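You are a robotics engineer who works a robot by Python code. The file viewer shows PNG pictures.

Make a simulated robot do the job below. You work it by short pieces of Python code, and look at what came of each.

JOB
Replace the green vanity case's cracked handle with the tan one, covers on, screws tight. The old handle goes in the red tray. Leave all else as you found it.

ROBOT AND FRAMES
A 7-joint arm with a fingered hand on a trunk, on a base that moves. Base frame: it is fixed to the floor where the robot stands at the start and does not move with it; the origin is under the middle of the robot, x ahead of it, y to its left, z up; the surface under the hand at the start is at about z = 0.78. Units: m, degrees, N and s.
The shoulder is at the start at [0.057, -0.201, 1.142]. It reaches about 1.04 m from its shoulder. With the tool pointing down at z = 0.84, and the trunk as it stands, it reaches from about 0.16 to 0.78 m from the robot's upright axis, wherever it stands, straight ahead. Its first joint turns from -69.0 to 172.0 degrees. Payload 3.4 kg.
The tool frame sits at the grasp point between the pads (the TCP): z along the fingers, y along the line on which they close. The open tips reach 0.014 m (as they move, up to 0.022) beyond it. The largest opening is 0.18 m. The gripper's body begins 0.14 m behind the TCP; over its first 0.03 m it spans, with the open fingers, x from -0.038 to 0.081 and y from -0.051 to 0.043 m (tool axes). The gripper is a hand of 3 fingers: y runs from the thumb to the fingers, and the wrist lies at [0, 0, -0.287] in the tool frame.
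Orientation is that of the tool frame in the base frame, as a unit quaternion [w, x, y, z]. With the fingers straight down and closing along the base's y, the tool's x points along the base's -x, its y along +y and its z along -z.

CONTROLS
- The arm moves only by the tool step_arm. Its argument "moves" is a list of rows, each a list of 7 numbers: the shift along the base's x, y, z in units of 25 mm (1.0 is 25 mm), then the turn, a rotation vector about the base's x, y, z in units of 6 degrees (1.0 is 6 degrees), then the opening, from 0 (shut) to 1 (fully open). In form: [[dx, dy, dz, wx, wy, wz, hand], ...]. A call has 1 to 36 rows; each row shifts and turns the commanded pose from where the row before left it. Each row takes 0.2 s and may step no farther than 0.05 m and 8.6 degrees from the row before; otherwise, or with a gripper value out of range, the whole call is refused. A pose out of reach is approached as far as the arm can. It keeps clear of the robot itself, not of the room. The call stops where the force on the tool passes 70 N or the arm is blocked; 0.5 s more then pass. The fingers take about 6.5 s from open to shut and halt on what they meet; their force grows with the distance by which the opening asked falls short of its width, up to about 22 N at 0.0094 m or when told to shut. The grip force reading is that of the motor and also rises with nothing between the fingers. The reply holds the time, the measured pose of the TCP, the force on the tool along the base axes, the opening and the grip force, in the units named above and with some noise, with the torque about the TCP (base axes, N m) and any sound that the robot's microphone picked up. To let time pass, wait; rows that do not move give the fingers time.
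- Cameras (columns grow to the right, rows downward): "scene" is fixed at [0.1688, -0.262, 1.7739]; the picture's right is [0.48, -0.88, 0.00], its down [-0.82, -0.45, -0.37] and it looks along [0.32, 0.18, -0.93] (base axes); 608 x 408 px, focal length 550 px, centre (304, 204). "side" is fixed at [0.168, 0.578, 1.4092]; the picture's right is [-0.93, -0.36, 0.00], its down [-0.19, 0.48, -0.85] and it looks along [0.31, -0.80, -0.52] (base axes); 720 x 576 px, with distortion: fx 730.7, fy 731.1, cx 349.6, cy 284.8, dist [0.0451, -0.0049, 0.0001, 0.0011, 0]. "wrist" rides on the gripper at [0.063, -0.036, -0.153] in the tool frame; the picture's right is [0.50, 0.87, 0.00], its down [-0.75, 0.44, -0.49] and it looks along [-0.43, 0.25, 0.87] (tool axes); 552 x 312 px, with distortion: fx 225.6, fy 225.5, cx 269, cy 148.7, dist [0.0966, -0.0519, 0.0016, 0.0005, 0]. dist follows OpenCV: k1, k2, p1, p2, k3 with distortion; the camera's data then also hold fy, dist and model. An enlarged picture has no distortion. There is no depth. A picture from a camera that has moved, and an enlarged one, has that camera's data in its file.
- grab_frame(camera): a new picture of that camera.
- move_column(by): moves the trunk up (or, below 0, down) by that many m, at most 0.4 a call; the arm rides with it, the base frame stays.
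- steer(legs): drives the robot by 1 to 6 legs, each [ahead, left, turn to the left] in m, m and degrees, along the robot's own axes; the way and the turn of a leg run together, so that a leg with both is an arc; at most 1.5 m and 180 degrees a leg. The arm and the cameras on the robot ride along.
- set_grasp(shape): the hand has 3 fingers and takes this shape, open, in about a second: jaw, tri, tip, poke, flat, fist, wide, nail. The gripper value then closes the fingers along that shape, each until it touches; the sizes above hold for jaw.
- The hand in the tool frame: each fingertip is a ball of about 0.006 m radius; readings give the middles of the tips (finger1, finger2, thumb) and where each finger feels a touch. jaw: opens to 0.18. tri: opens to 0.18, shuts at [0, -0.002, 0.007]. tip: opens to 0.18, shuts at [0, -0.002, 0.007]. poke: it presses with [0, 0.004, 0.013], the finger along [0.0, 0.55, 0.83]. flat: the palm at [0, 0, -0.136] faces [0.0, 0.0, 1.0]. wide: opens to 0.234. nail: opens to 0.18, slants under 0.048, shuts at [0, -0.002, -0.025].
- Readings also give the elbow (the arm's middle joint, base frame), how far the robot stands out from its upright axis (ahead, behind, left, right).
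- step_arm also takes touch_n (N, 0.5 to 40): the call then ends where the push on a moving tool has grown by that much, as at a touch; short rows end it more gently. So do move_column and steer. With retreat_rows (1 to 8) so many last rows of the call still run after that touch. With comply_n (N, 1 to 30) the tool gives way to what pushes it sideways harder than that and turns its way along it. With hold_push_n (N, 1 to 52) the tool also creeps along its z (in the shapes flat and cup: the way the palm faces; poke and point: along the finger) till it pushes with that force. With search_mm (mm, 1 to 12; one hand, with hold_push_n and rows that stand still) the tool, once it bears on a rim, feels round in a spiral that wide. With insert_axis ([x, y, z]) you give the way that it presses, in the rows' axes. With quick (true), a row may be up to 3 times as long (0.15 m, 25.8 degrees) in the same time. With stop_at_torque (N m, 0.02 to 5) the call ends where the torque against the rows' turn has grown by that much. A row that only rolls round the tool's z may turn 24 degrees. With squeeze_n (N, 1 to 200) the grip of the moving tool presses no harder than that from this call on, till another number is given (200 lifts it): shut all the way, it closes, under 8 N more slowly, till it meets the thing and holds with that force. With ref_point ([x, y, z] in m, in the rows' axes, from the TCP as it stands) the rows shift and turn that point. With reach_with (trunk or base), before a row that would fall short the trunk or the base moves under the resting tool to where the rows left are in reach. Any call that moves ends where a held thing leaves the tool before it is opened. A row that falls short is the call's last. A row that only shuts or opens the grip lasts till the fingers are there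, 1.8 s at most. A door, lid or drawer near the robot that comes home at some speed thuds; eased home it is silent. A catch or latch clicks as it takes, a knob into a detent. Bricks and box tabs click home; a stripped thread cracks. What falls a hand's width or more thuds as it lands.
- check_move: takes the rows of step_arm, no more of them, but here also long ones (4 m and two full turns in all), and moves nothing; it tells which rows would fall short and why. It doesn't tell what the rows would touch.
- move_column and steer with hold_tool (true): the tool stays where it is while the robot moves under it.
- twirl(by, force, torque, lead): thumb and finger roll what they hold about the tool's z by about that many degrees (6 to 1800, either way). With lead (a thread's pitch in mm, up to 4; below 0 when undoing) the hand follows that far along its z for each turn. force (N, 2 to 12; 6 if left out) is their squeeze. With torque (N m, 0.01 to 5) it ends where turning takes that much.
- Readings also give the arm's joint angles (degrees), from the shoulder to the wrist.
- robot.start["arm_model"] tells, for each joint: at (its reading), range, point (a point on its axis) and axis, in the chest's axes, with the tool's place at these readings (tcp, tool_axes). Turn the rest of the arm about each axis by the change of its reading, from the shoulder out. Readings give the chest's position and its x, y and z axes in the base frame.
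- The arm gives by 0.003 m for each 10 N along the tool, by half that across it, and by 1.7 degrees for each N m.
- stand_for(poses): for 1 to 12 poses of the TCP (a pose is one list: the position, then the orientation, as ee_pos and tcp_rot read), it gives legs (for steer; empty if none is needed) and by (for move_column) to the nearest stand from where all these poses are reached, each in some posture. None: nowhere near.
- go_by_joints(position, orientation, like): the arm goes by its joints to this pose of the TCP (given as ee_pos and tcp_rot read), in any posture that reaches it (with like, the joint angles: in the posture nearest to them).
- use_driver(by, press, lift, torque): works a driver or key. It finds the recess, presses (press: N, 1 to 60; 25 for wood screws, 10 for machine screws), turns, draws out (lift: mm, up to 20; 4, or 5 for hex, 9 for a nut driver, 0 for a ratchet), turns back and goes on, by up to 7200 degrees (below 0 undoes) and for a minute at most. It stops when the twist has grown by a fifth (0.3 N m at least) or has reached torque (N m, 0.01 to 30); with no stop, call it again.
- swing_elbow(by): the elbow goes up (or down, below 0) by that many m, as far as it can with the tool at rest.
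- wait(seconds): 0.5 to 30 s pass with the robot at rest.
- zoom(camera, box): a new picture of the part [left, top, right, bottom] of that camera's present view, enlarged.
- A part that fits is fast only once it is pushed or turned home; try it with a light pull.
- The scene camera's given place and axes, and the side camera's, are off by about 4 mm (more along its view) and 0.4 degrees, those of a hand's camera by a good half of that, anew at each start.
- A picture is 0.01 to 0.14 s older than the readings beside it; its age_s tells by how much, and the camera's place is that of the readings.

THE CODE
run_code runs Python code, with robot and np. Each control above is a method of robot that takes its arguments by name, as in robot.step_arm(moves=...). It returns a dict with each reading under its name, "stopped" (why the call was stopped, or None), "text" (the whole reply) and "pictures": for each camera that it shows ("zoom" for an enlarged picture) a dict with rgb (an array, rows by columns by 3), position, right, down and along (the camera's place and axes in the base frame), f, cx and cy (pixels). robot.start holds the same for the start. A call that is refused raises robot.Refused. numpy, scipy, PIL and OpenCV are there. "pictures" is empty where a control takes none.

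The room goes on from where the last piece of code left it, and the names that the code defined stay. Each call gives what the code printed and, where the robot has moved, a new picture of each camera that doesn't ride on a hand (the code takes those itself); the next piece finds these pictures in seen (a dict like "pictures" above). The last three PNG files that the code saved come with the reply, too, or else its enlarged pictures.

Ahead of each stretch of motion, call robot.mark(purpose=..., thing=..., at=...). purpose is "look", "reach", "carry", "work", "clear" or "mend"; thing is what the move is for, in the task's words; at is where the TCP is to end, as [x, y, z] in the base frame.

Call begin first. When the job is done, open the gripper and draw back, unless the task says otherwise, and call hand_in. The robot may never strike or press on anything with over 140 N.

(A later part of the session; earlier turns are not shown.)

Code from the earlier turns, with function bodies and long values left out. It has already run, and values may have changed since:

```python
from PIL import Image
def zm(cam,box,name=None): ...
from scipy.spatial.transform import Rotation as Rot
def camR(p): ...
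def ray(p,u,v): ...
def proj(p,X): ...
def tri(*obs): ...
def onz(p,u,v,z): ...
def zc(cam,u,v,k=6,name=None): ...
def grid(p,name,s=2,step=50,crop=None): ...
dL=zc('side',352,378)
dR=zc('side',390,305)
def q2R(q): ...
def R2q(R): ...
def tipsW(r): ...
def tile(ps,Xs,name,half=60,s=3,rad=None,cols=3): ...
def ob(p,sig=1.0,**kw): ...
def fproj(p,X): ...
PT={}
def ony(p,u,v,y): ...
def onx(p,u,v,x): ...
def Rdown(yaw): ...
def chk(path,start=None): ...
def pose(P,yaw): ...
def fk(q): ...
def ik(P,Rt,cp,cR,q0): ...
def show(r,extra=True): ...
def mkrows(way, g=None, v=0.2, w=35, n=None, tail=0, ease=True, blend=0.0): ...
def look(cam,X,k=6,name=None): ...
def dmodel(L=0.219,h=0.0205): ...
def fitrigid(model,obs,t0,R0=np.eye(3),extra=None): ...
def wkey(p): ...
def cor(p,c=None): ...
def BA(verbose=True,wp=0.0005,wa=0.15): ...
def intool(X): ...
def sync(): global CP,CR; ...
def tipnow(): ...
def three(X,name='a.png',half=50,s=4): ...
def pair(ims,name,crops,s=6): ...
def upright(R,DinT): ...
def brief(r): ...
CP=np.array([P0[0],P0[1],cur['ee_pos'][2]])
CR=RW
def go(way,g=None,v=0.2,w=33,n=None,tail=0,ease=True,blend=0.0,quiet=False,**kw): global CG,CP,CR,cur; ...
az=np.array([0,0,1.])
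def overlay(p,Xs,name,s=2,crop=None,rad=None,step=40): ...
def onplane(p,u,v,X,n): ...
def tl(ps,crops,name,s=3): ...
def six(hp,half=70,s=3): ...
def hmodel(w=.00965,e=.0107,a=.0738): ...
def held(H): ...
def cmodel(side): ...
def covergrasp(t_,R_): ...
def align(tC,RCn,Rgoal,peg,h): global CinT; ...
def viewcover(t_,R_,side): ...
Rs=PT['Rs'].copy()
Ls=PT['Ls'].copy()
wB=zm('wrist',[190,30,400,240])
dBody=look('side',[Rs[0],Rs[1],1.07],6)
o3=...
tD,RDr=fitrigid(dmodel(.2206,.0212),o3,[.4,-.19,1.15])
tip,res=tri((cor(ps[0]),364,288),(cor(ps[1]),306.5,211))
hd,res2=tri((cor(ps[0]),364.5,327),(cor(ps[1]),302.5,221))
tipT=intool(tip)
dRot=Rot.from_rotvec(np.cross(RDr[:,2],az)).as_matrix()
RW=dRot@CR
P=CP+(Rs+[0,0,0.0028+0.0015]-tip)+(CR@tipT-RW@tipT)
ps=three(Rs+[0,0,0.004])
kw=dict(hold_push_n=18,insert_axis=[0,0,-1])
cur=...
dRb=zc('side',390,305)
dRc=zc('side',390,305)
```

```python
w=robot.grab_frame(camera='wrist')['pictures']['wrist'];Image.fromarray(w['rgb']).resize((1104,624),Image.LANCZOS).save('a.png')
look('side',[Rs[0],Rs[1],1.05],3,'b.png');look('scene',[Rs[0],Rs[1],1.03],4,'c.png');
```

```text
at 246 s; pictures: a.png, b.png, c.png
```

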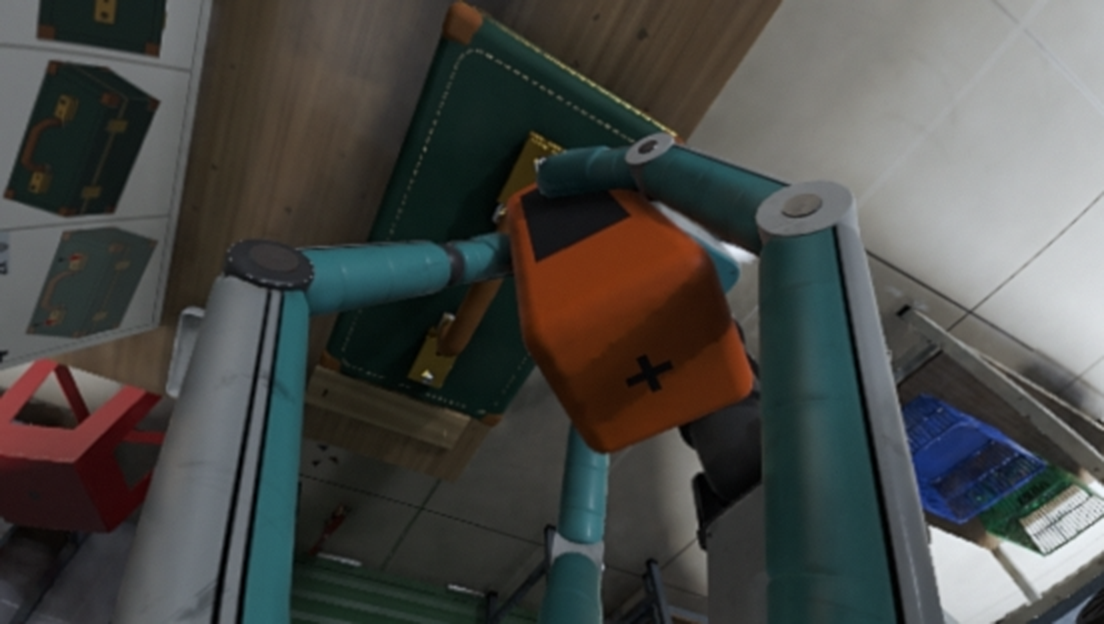

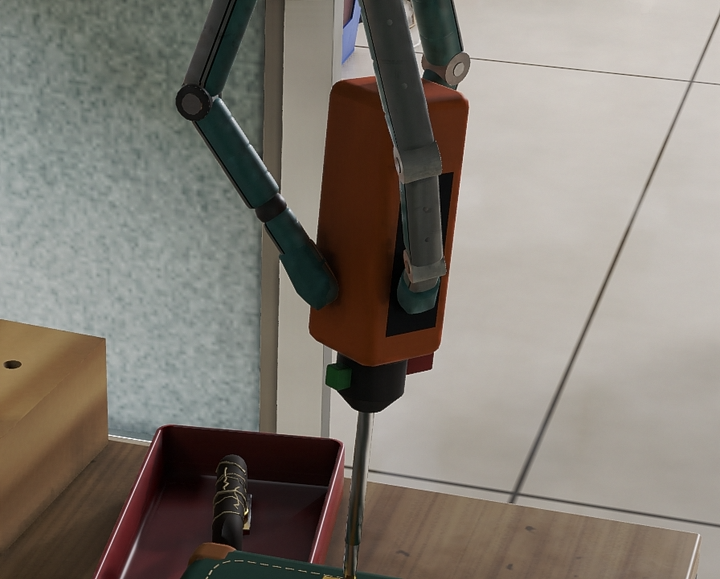

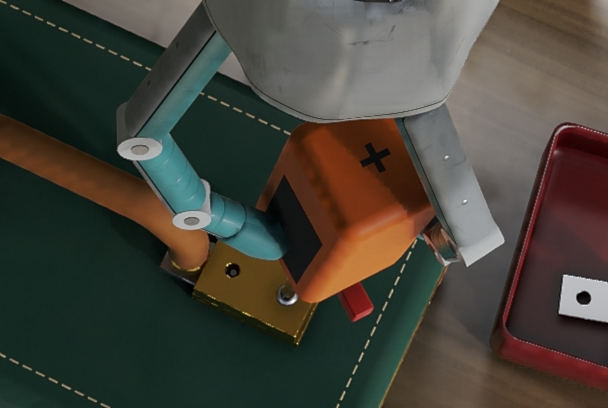

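```python
robot.mark(purpose='work',thing='ease the twist of the driver after the clutch click',at=[float(x) for x in cur['ee_pos']])
CP=np.array([CP[0],CP[1],cur['ee_pos'][2]-0.0025])
def unwind(S_,maxn=8,step=8):
    tot=0
    for i in range(maxn):
        T=cur['torque'][2]
        if T<0.07: break
        a=step if T>0.16 else step/2
        Rz=Rot.from_euler('z',a,degrees=True).as_matrix();c=np.array([S_[0],S_[1],CP[2]])
        dz=np.clip((cur['contact_force'][2]-3.5)*0.0003,-0.0005,0.0015)+0.0003
        go([(c+Rz@(CP-c)+[0,0,dz],Rz@CR)],n=1,quiet=True);brief(cur);tot+=a
        if cur.get('heard') or cur['stopped']: break
    print('unwound',tot)
unwind(Rs)
show(cur)
w=robot.grab_frame(camera='wrist')['pictures']['wrist'];Image.fromarray(w['rgb']).resize((1104,624),Image.LANCZOS).save('a.png')
look('side',[Rs[0],Rs[1],1.02],2.6,'b.png');look('scene',[Rs[0],Rs[1],1.03],4,'c.png');
```

```text
rows 1 err mm [-0.8  2.4  0.6] deg [ 0.89 -0.27  0.05]
246.5 tip [-0.8  3.7 -8.7] F [-1.7, 3.9, 3.8] None T [0.33, 0.03, 0.21] [[0.0309, -0.011, 0.0021], [-0.0011, 0.0265, 0.0022], [0.0001, -0.0098, 0.002]] None {}
rows 1 err mm [-0.9  2.8  0.2] deg [ 0.24 -0.15  0.37]
247.4 tip [-1.1  2.3 -8.7] F [-1.4, 3.7, 4.2] None T [0.27, 0.26, 0.62] [[0.0291, -0.0121, 0.0018], [-0.0011, 0.0265, 0.0022], [0.0001, -0.0098, 0.002]] None {}
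rows 1 err mm [-0.3  2.  -0.3] deg [ 0.6   0.03 -0.29]
248.5 tip [-0.8  2.4 -8.7] F [-1.2, 2.5, 3.2] None T [0.31, 0.16, 0.05] [[0.0277, -0.0133, 0.0004], [-0.0021, 0.0262, 0.0018], [0.0001, -0.0098, 0.002]] None {'heard': 'click'}
unwound 24
time_s: 248.5
ee_pos: [0.4062, -0.1859, 1.0511]
tcp_rot: [0.01, 0.838, -0.545, -0.016]
contact_force: [-1.2, 2.5, 3.2]
torque: [0.31, 0.16, 0.05]
finger_gap: 0.0313
gripper_force: 21.8
fingertips: [[0.0277, -0.0133, 0.0004], [-0.0021, 0.0262, 0.0018], [0.0001, -0.0098, 0.002]]
touch: [[0.0272, -0.009, -0.0008], [-0.0001, 0.0225, 0.0023], [0.0021, -0.0083, 0.0031]]
joint angles: [121.9, 55.4, -90.5, 113.8, -66.7, 103.5, 37.1]
joints allow a turn about the tool's z of: [140.0, -210.0]
heard: click
at 249 s; pictures: scene, side, a.png, b.png, c.png
```

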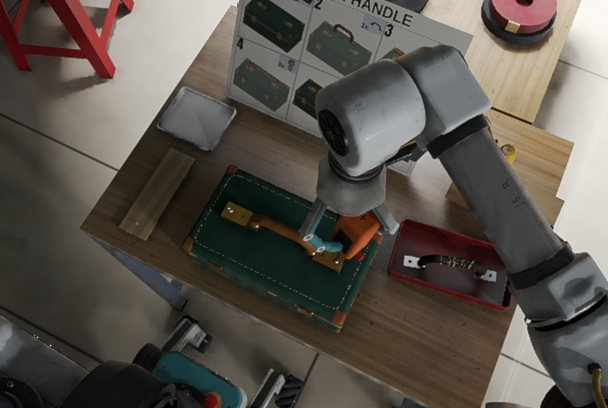

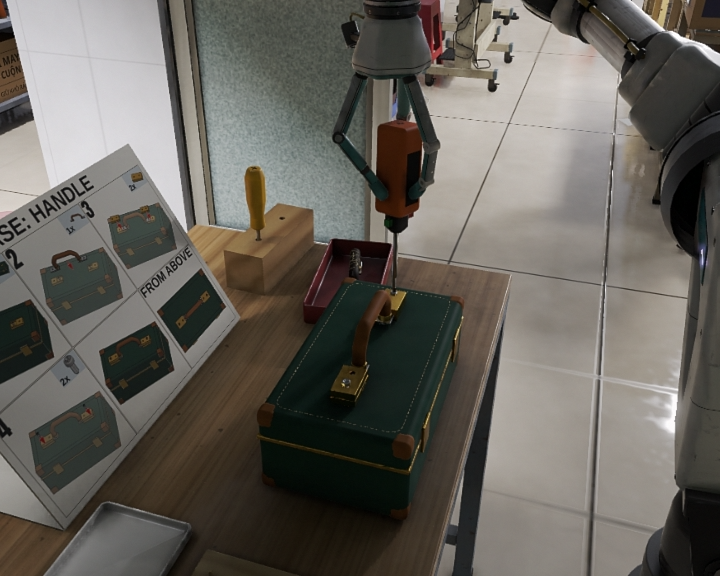

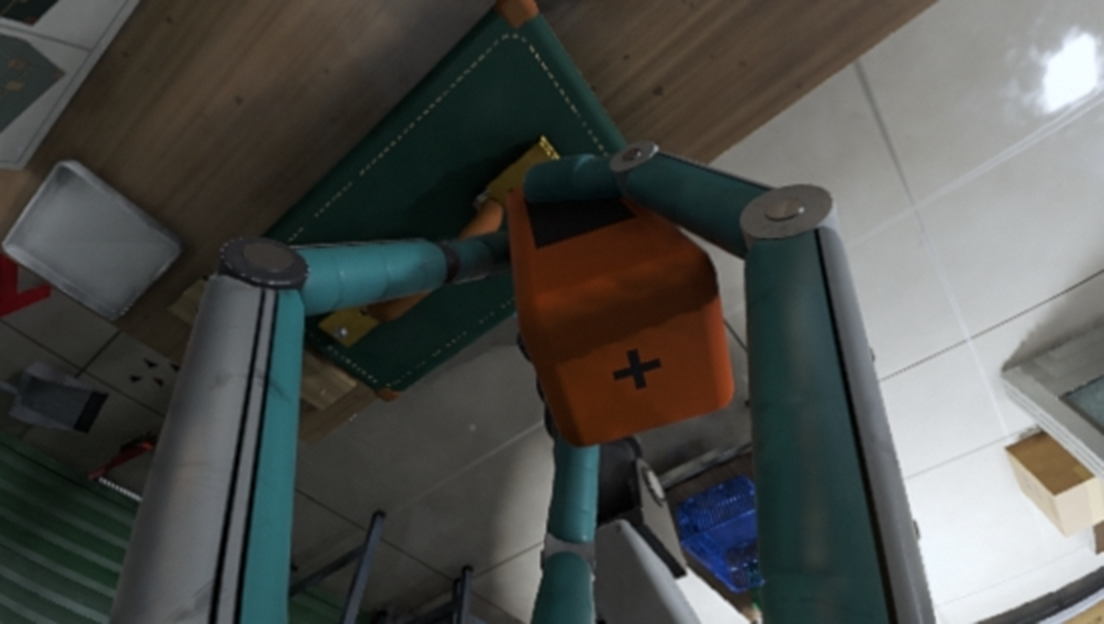

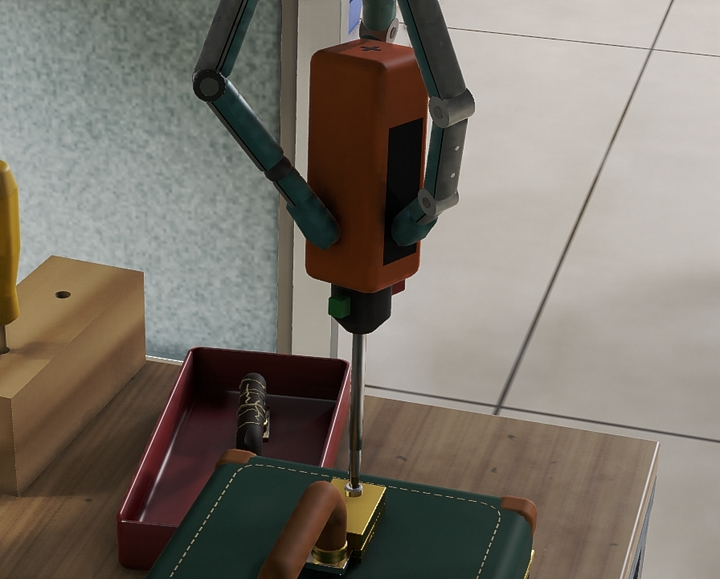

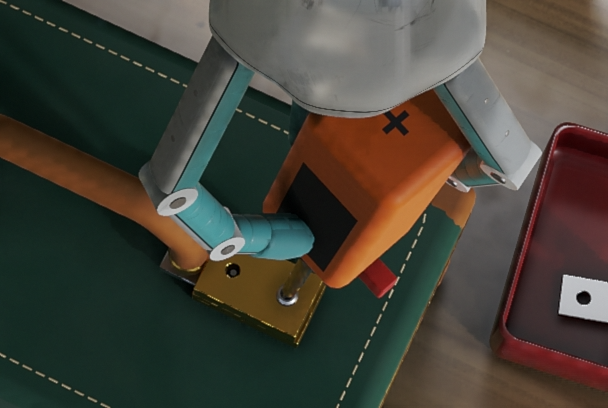

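```python
robot.mark(purpose='clear',thing='driver bit off the right screw',at=[float(x) for x in CP+[-0.003,0.007,0.016]])
for i in range(3):
    F=np.array(cur['contact_force']);dxy=np.clip(F[:2]*0.0012,-0.003,0.003) if np.linalg.norm(F[:2])>1.0 else np.zeros(2)
    go([(CP+[dxy[0],dxy[1],0.002],None)],n=2,quiet=True);brief(cur)
go([(CP+[0,0,0.009],None)],n=3)
w=robot.grab_frame(camera='wrist')['pictures']['wrist'];Image.fromarray(w['rgb']).resize((1104,624),Image.LANCZOS).save('a.png')
dBody=look('side',[Rs[0],Rs[1],1.03],2.6);grid(dBody,'b.png',2,20,(240,0,500,579));sBody=look('scene',[Rs[0],Rs[1],1.03],5);grid(sBody,'c.png',2,40)
```

```text
rows 2 err mm [-0.   2.3 -1.8] deg [ 0.29 -0.04 -0.38]
249.6 tip [-1.8  4.9 -8.2] F [-0.5, 1.0, 0.9] None T [0.12, 0.07, 0.02] [[0.0269, -0.0133, 0.0011], [-0.0022, 0.0246, 0.0021], [0.0006, -0.01, 0.0013]] None {}
rows 2 err mm [ 1.5  1.4 -2.4] deg [ 0.29 -0.04 -0.38]
250.7 tip [-0.9  5.2 -6.8] F [-1.7, -0.3, -4.1] None T [0.15, 0.09, 0.05] [[0.0266, -0.0139, 0.001], [-0.0035, 0.025, 0.002], [-0.0002, -0.0104, 0.0029]] None {}
rows 2 err mm [ 0.9  1.7 -5.1] deg [ 0.32 -0.19 -0.29]
251.8 tip [-3.1  5.3 -7.5] F [-0.5, 0.6, -8.2] None T [0.16, 0.07, 0.06] [[0.0266, -0.0139, 0.001], [-0.0034, 0.0252, 0.0034], [-0.0004, -0.0115, 0.0032]] None {}
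time_s: 253.3
ee_pos: [0.4024, -0.1839, 1.0656]
tcp_rot: [0.013, 0.838, -0.545, -0.011]
contact_force: [-0.2, -0.3, -3.2]
torque: [0.06, 0.02, -0.04]
finger_gap: 0.0298
gripper_force: 21.9
fingertips: [[0.0268, -0.0132, 0.0025], [-0.0038, 0.0256, 0.0031], [-0.0004, -0.0115, 0.0032]]
touch: [[0.0235, -0.0106, 0.0022], [-0.0015, 0.0234, 0.0026], [0.0015, -0.0088, 0.0031]]
joint angles: [123.6, 54.4, -90.7, 113.7, -65.5, 104.2, 38.3]
joints allow a turn about the tool's z of: [140.0, -210.0]
rows 3 err mm [ 0.   0.1 -0.8] deg [ 0.   -0.26 -0.28]
at 253 s; pictures: scene, side, a.png, b.png, c.png
```

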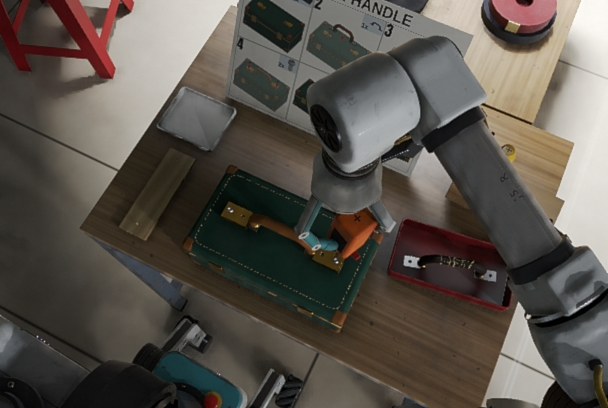

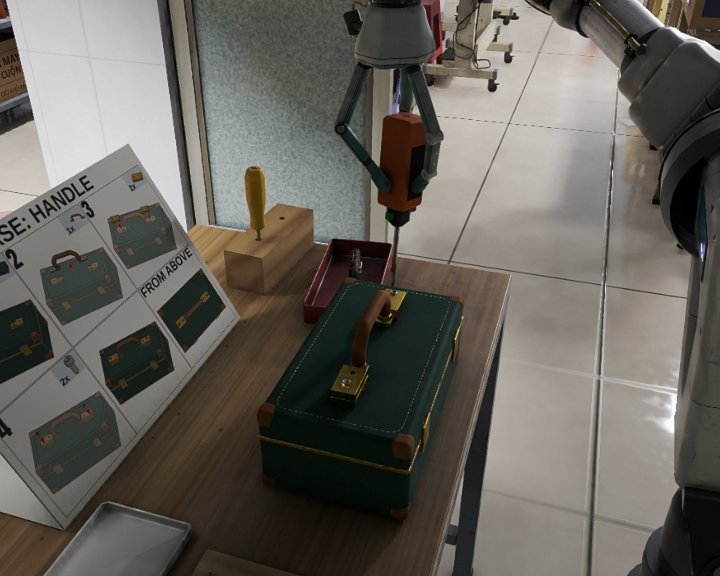

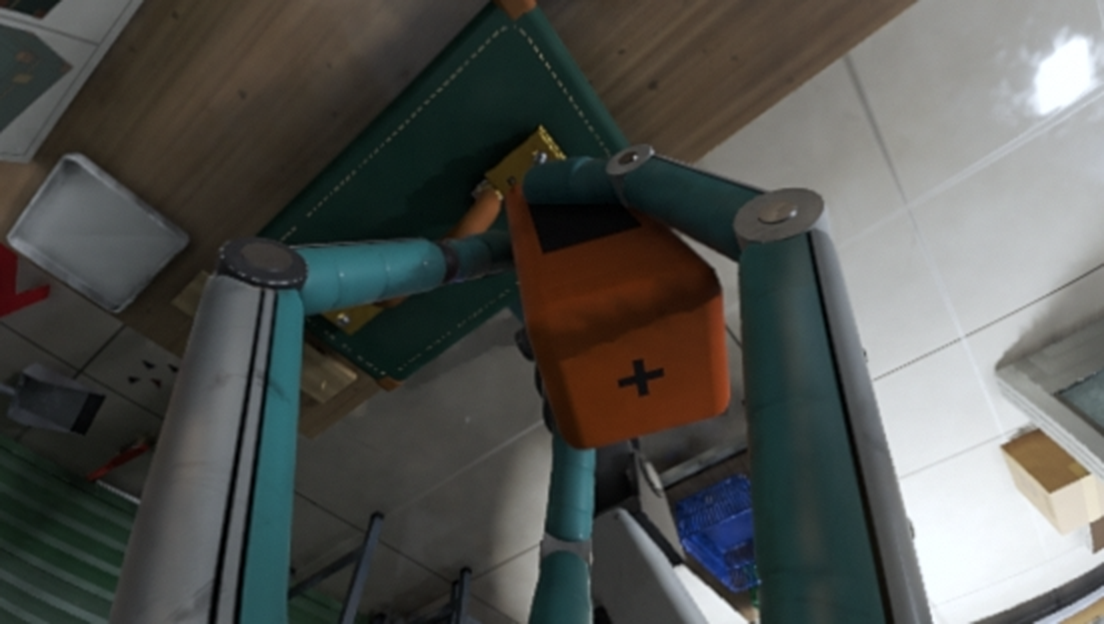

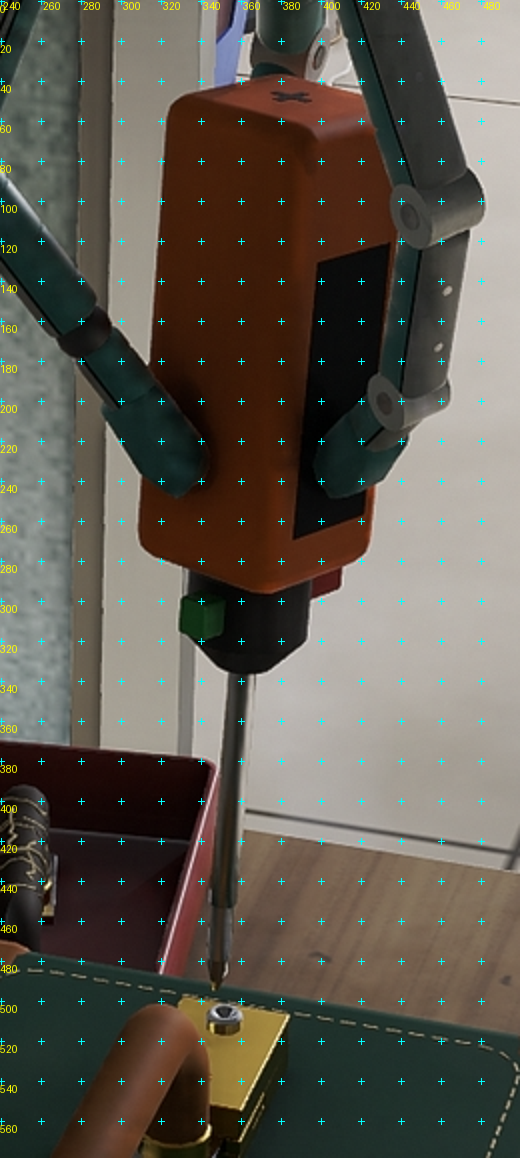

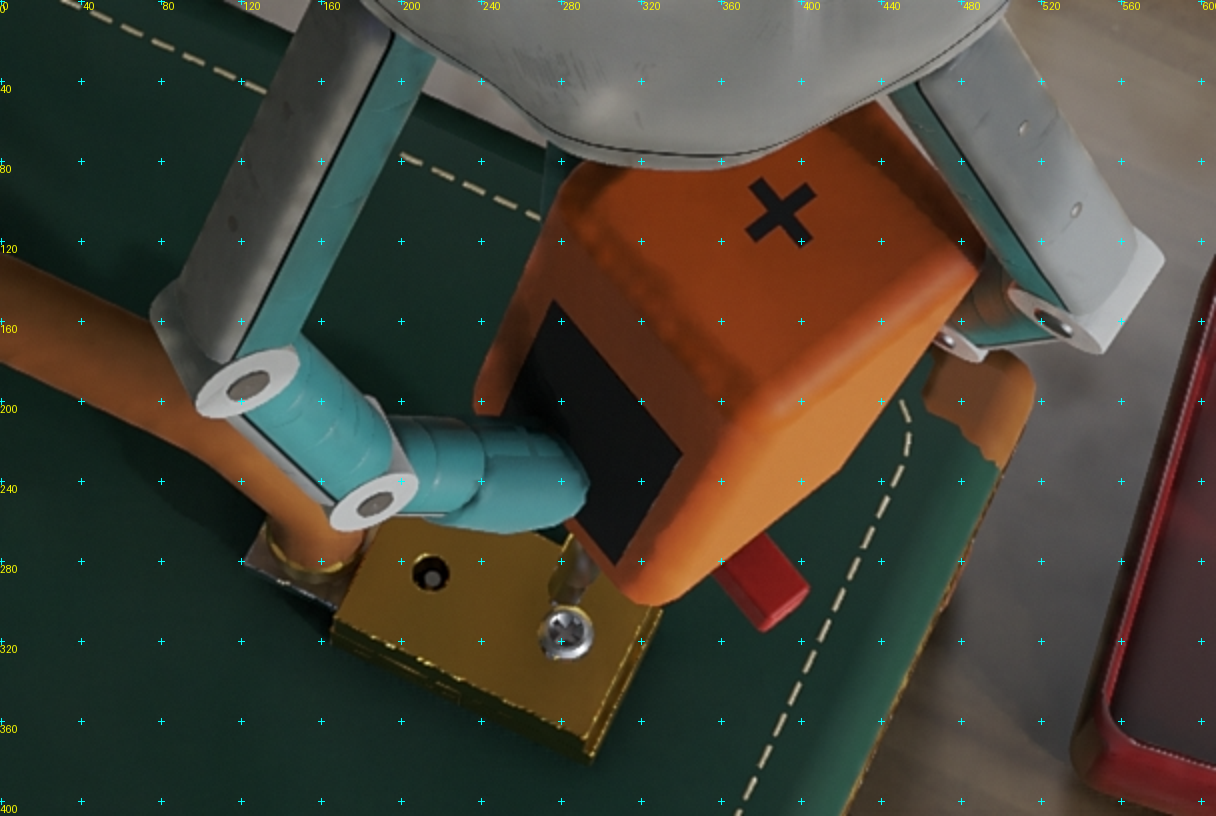

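```python
w['cam']='wrist'
o4=[('tip',dBody,348,494),('top',dBody,385,47.5),('top',sBody,390,106),('Pgt',sBody,276.5,149.5),('Prt',sBody,340.5,226.5),('Prb',sBody,307.5,283.5),('Pgt',dBody,398.5,131),('Prt',dBody,435,121),('Pgb',dBody,386,269.5),('Prb',dBody,422,258.5)]
tD,RDr=fitrigid(dmodel(.2206,.0205),o4,[.4,-.19,1.14],Rot.from_euler('z',85,degrees=True).as_matrix());print(tD,RDr,np.degrees(np.arctan2(RDr[1,0],RDr[0,0])))
Rt=q2R(cur['tcp_rot'])
for t in cur['touch']: print(RDr.T@(np.array(cur['ee_pos'])+Rt@t-tD))
tip=tD-RDr[:,2]*.2206;print(tip-Rs,intool(tip),Rt.T@RDr)
ps=three(tip)
```

```text
res {'tipsi': 1.3, 'topsi': 0.3, 'topsc': 1.8, 'Pgtsc': 0.3, 'Prtsc': 1.0, 'Prbsc': 0.1, 'Pgtsi': 1.1, 'Prtsi': 1.2, 'Pgbsi': 0.6, 'Prbsi': 1.8} []
[ 0.3989 -0.2069  1.1396] [[ 0.3733 -0.9276 -0.0122]
 [ 0.9234  0.3729 -0.0907]
 [ 0.0887  0.0226  0.9958]] 67.98713540570604
[ 0.0071 -0.0206 -0.0771]
[ 0.0001  0.021  -0.0766]
[ 0.0209 -0.0036 -0.0795]
[0.001  0.003  0.0074] [ 0.0031 -0.0029  0.1457] [[-0.6931 -0.717   0.0737]
 [-0.7124  0.697   0.0816]
 [-0.1099  0.004  -0.9939]]
at 253 s; pictures: a.png
```

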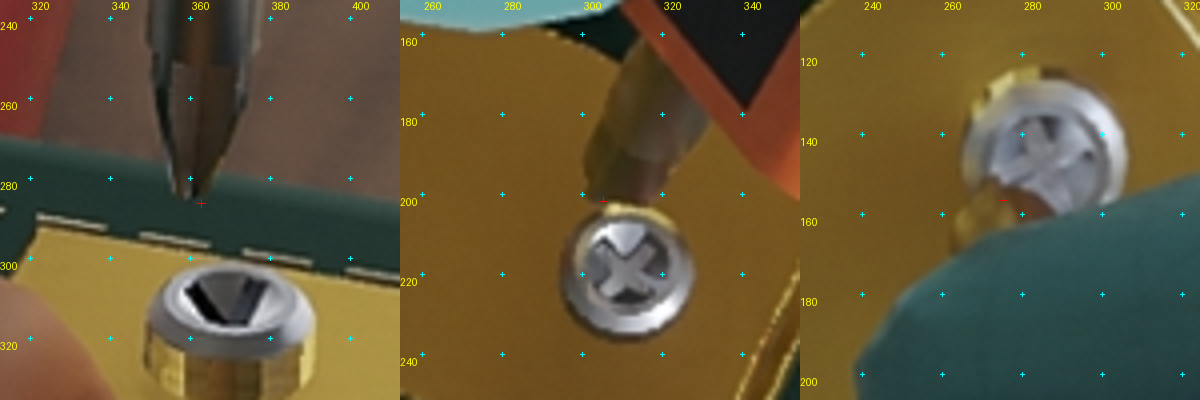

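```python
tip,res=tri((cor(ps[0]),360,284.5),(cor(ps[1]),306,202));print(tip-Rs,res)
tipT=intool(tip);S_=Ls
RW=Rot.from_rotvec(np.cross(RDr[:,2],az)).as_matrix()@CR
off=RW@tipT
P=Ls+[0,0,0.0028+0.004]-off
robot.mark(purpose='carry',thing='electric driver to the left screw',at=[float(x) for x in P])
go([(np.array([Rs[0],Rs[1],0.958])-off,RW),(np.array([Rs[0],Rs[1]+0.03,0.970])-off,RW),(np.array([Ls[0],Ls[1]-0.03,0.970])-off,RW),(np.array([Ls[0],Ls[1],0.955])-off,RW),(P,RW)],v=0.12,blend=0.015,tail=1)
brief(cur)
ps=three(tipnow())
dBody=look('side',[Ls[0],Ls[1],1.04],2.3);grid(dBody,'b.png',2,20,(240,0,500,579));sBody=look('scene',[Ls[0],Ls[1],1.08],5);grid(sBody,'c.png',2,40)
```

```text
[0.0013 0.0029 0.0076] [0.0003, 0.0003]
time_s: 256.7
ee_pos: [0.3919, 0.0211, 1.0616]
tcp_rot: [0.054, 0.837, -0.544, 0.008]
contact_force: [-0.5, 0.4, -3.1]
torque: [0.04, -0.02, 0.03]
finger_gap: 0.0298
gripper_force: 21.9
fingertips: [[0.0268, -0.0132, 0.0025], [-0.0038, 0.0256, 0.0031], [-0.0004, -0.0115, 0.0032]]
touch: [[0.024, -0.0107, 0.0026], [-0.0024, 0.0225, 0.0035], [0.0016, -0.0078, 0.0034]]
joint angles: [130.8, 19.9, -99.3, 101.9, -57.1, 93.0, 54.5]
joints allow a turn about the tool's z of: [150.0, -230.0]
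rows 16 err mm [-1.5 -0.8 -2.4] deg [ 0.07 -0.24 -0.15]
256.7 tip [-0.9 -0.6  4.4] F [-0.5, 0.4, -3.1] None T [0.04, -0.02, 0.03] [[0.0268, -0.0132, 0.0025], [-0.0038, 0.0256, 0.0031], [-0.0004, -0.0115, 0.0032]] None {}
at 257 s; pictures: scene, side, a.png, b.png, c.png
```

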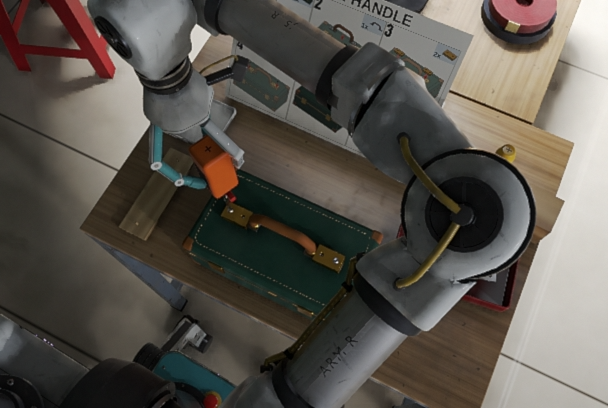

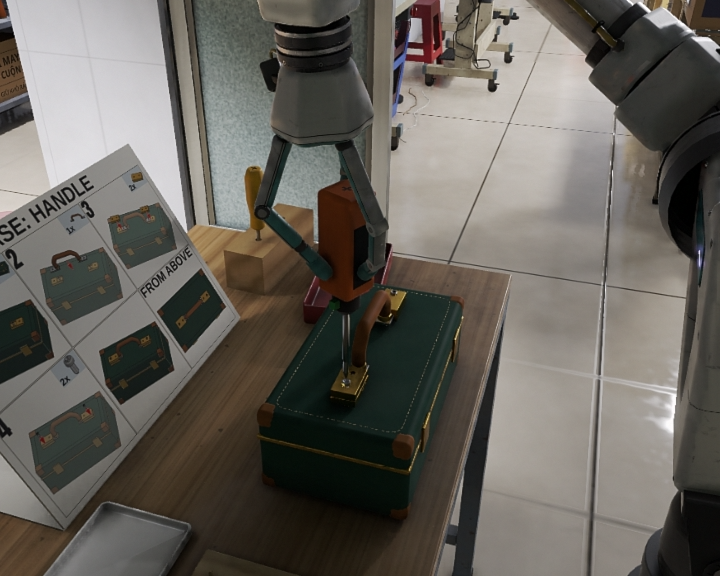

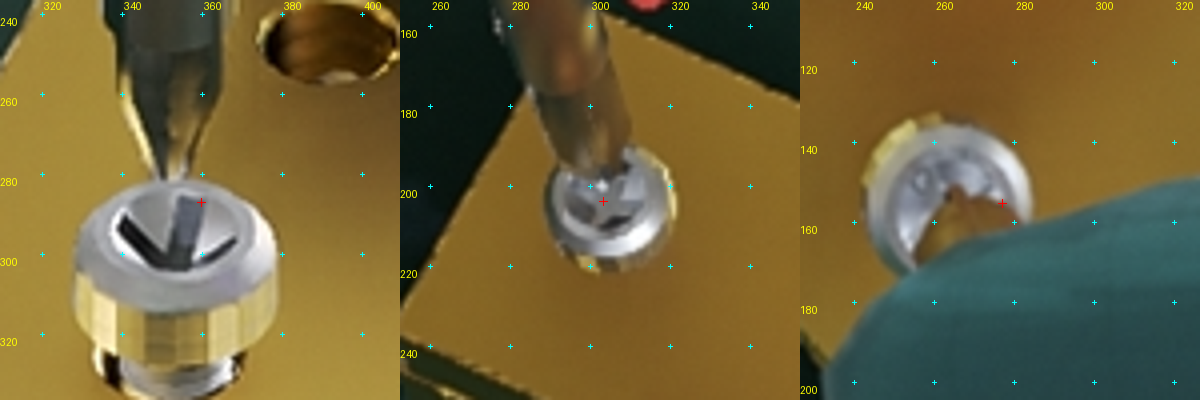

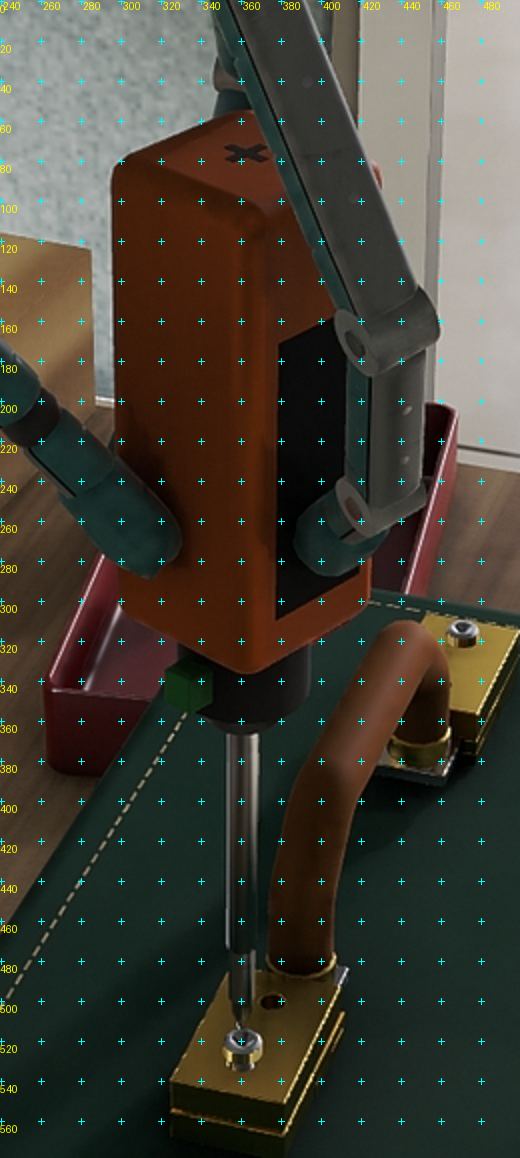

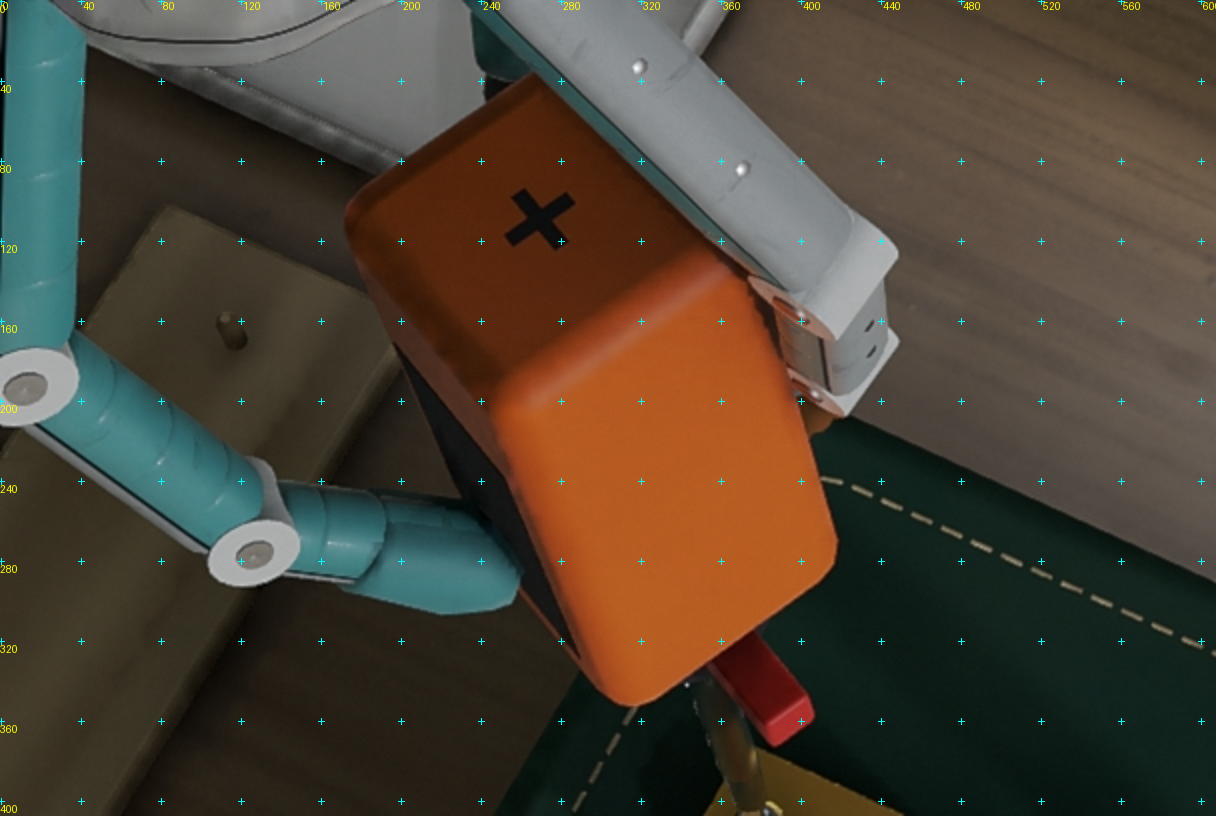

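```python
tip,res=tri((cor(ps[0]),352.5,282.5),(cor(ps[1]),305,198.5));top,_=tri((cor(dBody),362,76),(cor(sBody),269,109));print(tip-Ls,res,np.degrees((top-tip)[:2]/.2206))
tipT=intool(tip);d=Ls-tip
robot.mark(purpose='work',thing='tighten the left screw',at=[float(x) for x in CP+d-[0,0,0.003]])
go([(CP+d+[0,0,-0.0018],None)],n=3,quiet=True);brief(cur)
kw=dict(hold_push_n=16,insert_axis=[0,0,-1])
if (tipnow()-Ls)[2]<0.0012:
    zs=[]
    for i in range(8):
        cur=robot.step_arm(moves=[[0]*7]*(6 if i==0 else 2),**kw);brief(cur);zs.append(cur['ee_pos'][2])
        if cur.get('heard') or cur['stopped'] or cur['finger_gap']<0.024: break
    f_=cur['contact_force'][2]+3.1
    CP=np.array([CP[0],CP[1],cur['ee_pos'][2]-f_*0.0003+0.002])
    go([(CP+[0,0,max(0.001,(f_-2)*0.00038)],None)],n=1,quiet=True);brief(cur)
show(cur)
dLb=zc('side',352,378);pair([dL,dLb],'a.png',[(260,260,400,370)]*2,s=5)
dBody=look('side',[Ls[0],Ls[1],1.04],2.3);grid(dBody,'b.png',2,20,(240,0,500,579));sBody=look('scene',[Ls[0],Ls[1],1.08],5);grid(sBody,'c.png',2,40)
```

```text
[ 0.0004 -0.0004  0.0052] [0.0, 0.0] [-0.1999  0.0888]
rows 3 err mm [-0.8  1.1  0.5] deg [ 0.07 -0.24 -0.15]
257.5 tip [0.6 1.9 1.1] F [0.7, 0.0, -0.1] None T [0.01, -0.01, -0.02] [[0.0268, -0.0132, 0.0025], [-0.0038, 0.0256, 0.0031], [-0.0004, -0.0115, 0.0032]] None {}
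258.8 tip [ 0.5  0.  -2.6] F [1.0, 0.0, 11.8] [0.5, 0.85, 8.66] T [-0.09, -0.03, 0.04] [[0.0264, -0.0138, 0.0021], [-0.0031, 0.0244, 0.0023], [0.0001, -0.0103, 0.0016]] None {}
259.6 tip [ 0.4  1.8 -2.1] F [0.3, 0.7, 10.4] [0.78, 0.62, 9.6] T [-0.06, -0.05, 0.05] [[0.0264, -0.0138, 0.0021], [-0.0031, 0.0244, 0.0023], [0.0006, -0.0107, 0.0032]] None {}
260.6 tip [ 0.7  1.8 -3.8] F [0.4, 1.2, 10.8] [0.45, 0.83, 9.86] T [-0.08, -0.04, 0.05] [[0.0266, -0.0133, 0.0014], [-0.0031, 0.0244, 0.0023], [0.0006, -0.0107, 0.0032]] None {}
261.9 tip [-1.4  6.9 -7.2] F [-1.6, 4.2, 9.7] [-0.89, 4.18, 9.18] T [0.32, 0.36, 0.57] [[0.0231, -0.0164, -0.0009], [0.0011, 0.0279, 0.0026], [-0.0006, -0.0081, 0.003]] None {'heard': 'click'}
rows 1 err mm [-1.9  4.  -2.1] deg [0.76 0.2  0.8 ]
262.9 tip [-1.3  6.5 -7. ] F [-2.9, 3.5, 3.8] None T [0.32, 0.33, 0.52] [[0.0231, -0.0164, -0.0009], [0.0011, 0.0279, 0.0026], [-0.0006, -0.0081, 0.003]] None {}
time_s: 262.9
ee_pos: [0.391, 0.0263, 1.0496]
tcp_rot: [0.051, 0.842, -0.537, 0.002]
contact_force: [-2.9, 3.5, 3.8]
torque: [0.32, 0.33, 0.52]
finger_gap: 0.0298
gripper_force: 22.2
fingertips: [[0.0231, -0.0164, -0.0009], [0.0011, 0.0279, 0.0026], [-0.0006, -0.0081, 0.003]]
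touch: [[0.0467, 0.0062, -0.029], [0.0028, 0.0253, 0.001], [0.0035, -0.0062, 0.0053]]
joint angles: [129.4, 20.1, -99.4, 102.7, -57.8, 91.8, 54.0]
joints allow a turn about the tool's z of: [150.0, -230.0]
at 263 s; pictures: scene, side, a.png, b.png, c.png
```

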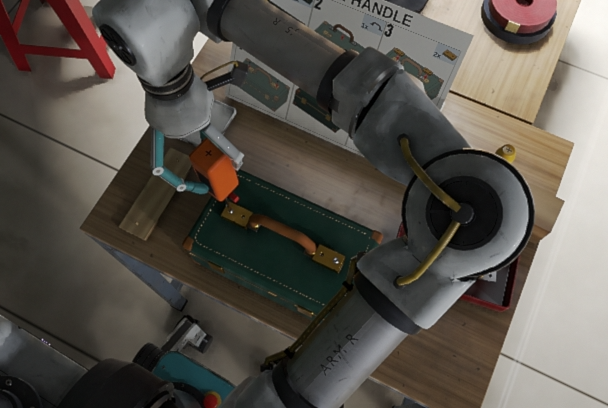

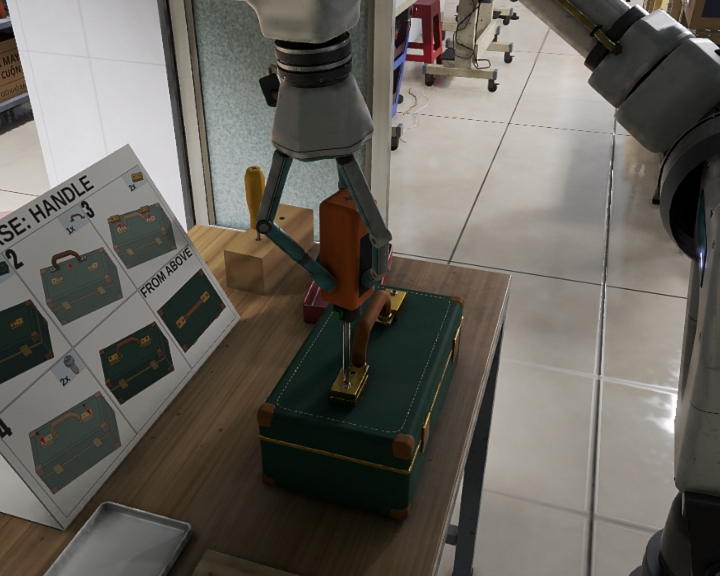

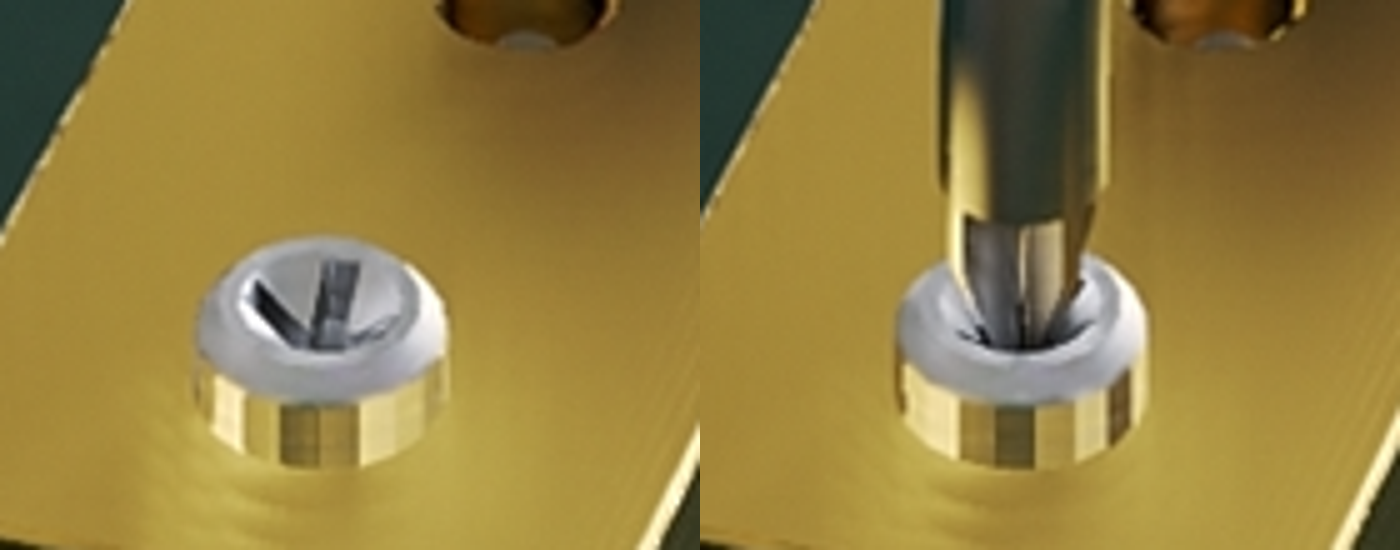

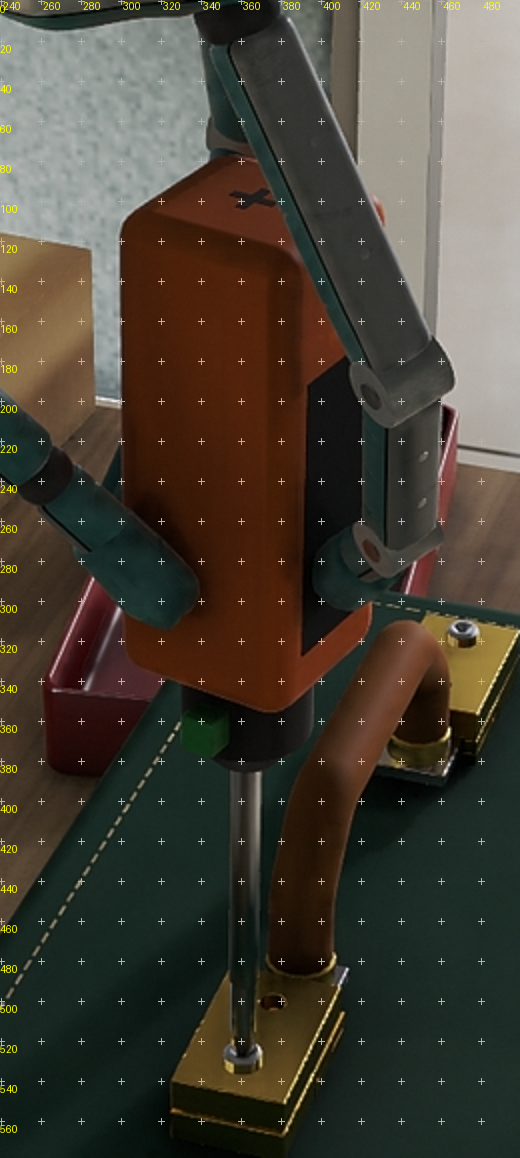

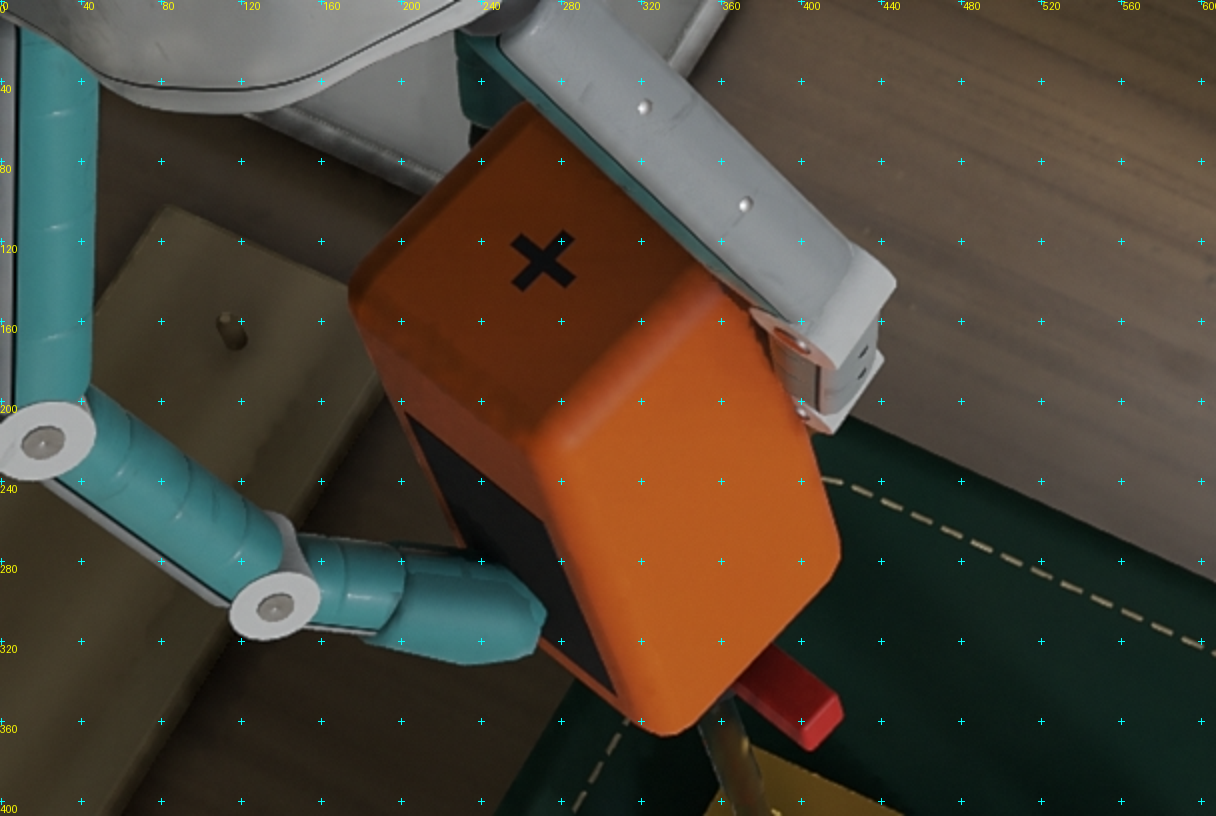

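```python
Rz=Rot.from_euler('z',7,degrees=True).as_matrix();c_=np.array([Ls[0],Ls[1],CP[2]])
P1=c_+Rz@(CP-c_)+[-0.0015,0.002,0.004]
robot.mark(purpose='clear',thing='driver bit off the left screw',at=[float(x) for x in P1+[0,0,0.016]])
go([(P1,Rz@CR)],n=3,ease=False,quiet=True);brief(cur)
go([(CP+[0,0,0.016],None)],n=4,quiet=True);brief(cur)
ps=three(Ls+[0,0,0.008],half=60,s=3)
dBody=look('side',[Ls[0],Ls[1],1.045],2.3);grid(dBody,'b.png',2,20,(240,0,500,579));sBody=look('scene',[Ls[0],Ls[1],1.08],5);grid(sBody,'c.png',2,40)
```

```text
rows 3 err mm [-1.4  0.1 -4.5] deg [ 0.43  0.02 -0.16]
264.1 tip [-2.1  3.9 -5.3] F [-0.4, 1.9, -4.9] None T [0.37, 0.08, 0.05] [[0.0244, -0.015, 0.0007], [-0.0017, 0.026, 0.0031], [0.0001, -0.0088, 0.0019]] None {}
rows 4 err mm [-0.7  1.2 -2.8] deg [ 0.01 -0.03 -0.4 ]
265.4 tip [-1.4  4.  12.5] F [0.4, 0.2, -3.3] None T [0.05, 0.02, -0.01] [[0.0246, -0.0162, 0.0012], [-0.0024, 0.026, 0.0024], [0.0001, -0.0088, 0.0019]] None {}
at 265 s; pictures: scene, side, a.png, b.png, c.png
```

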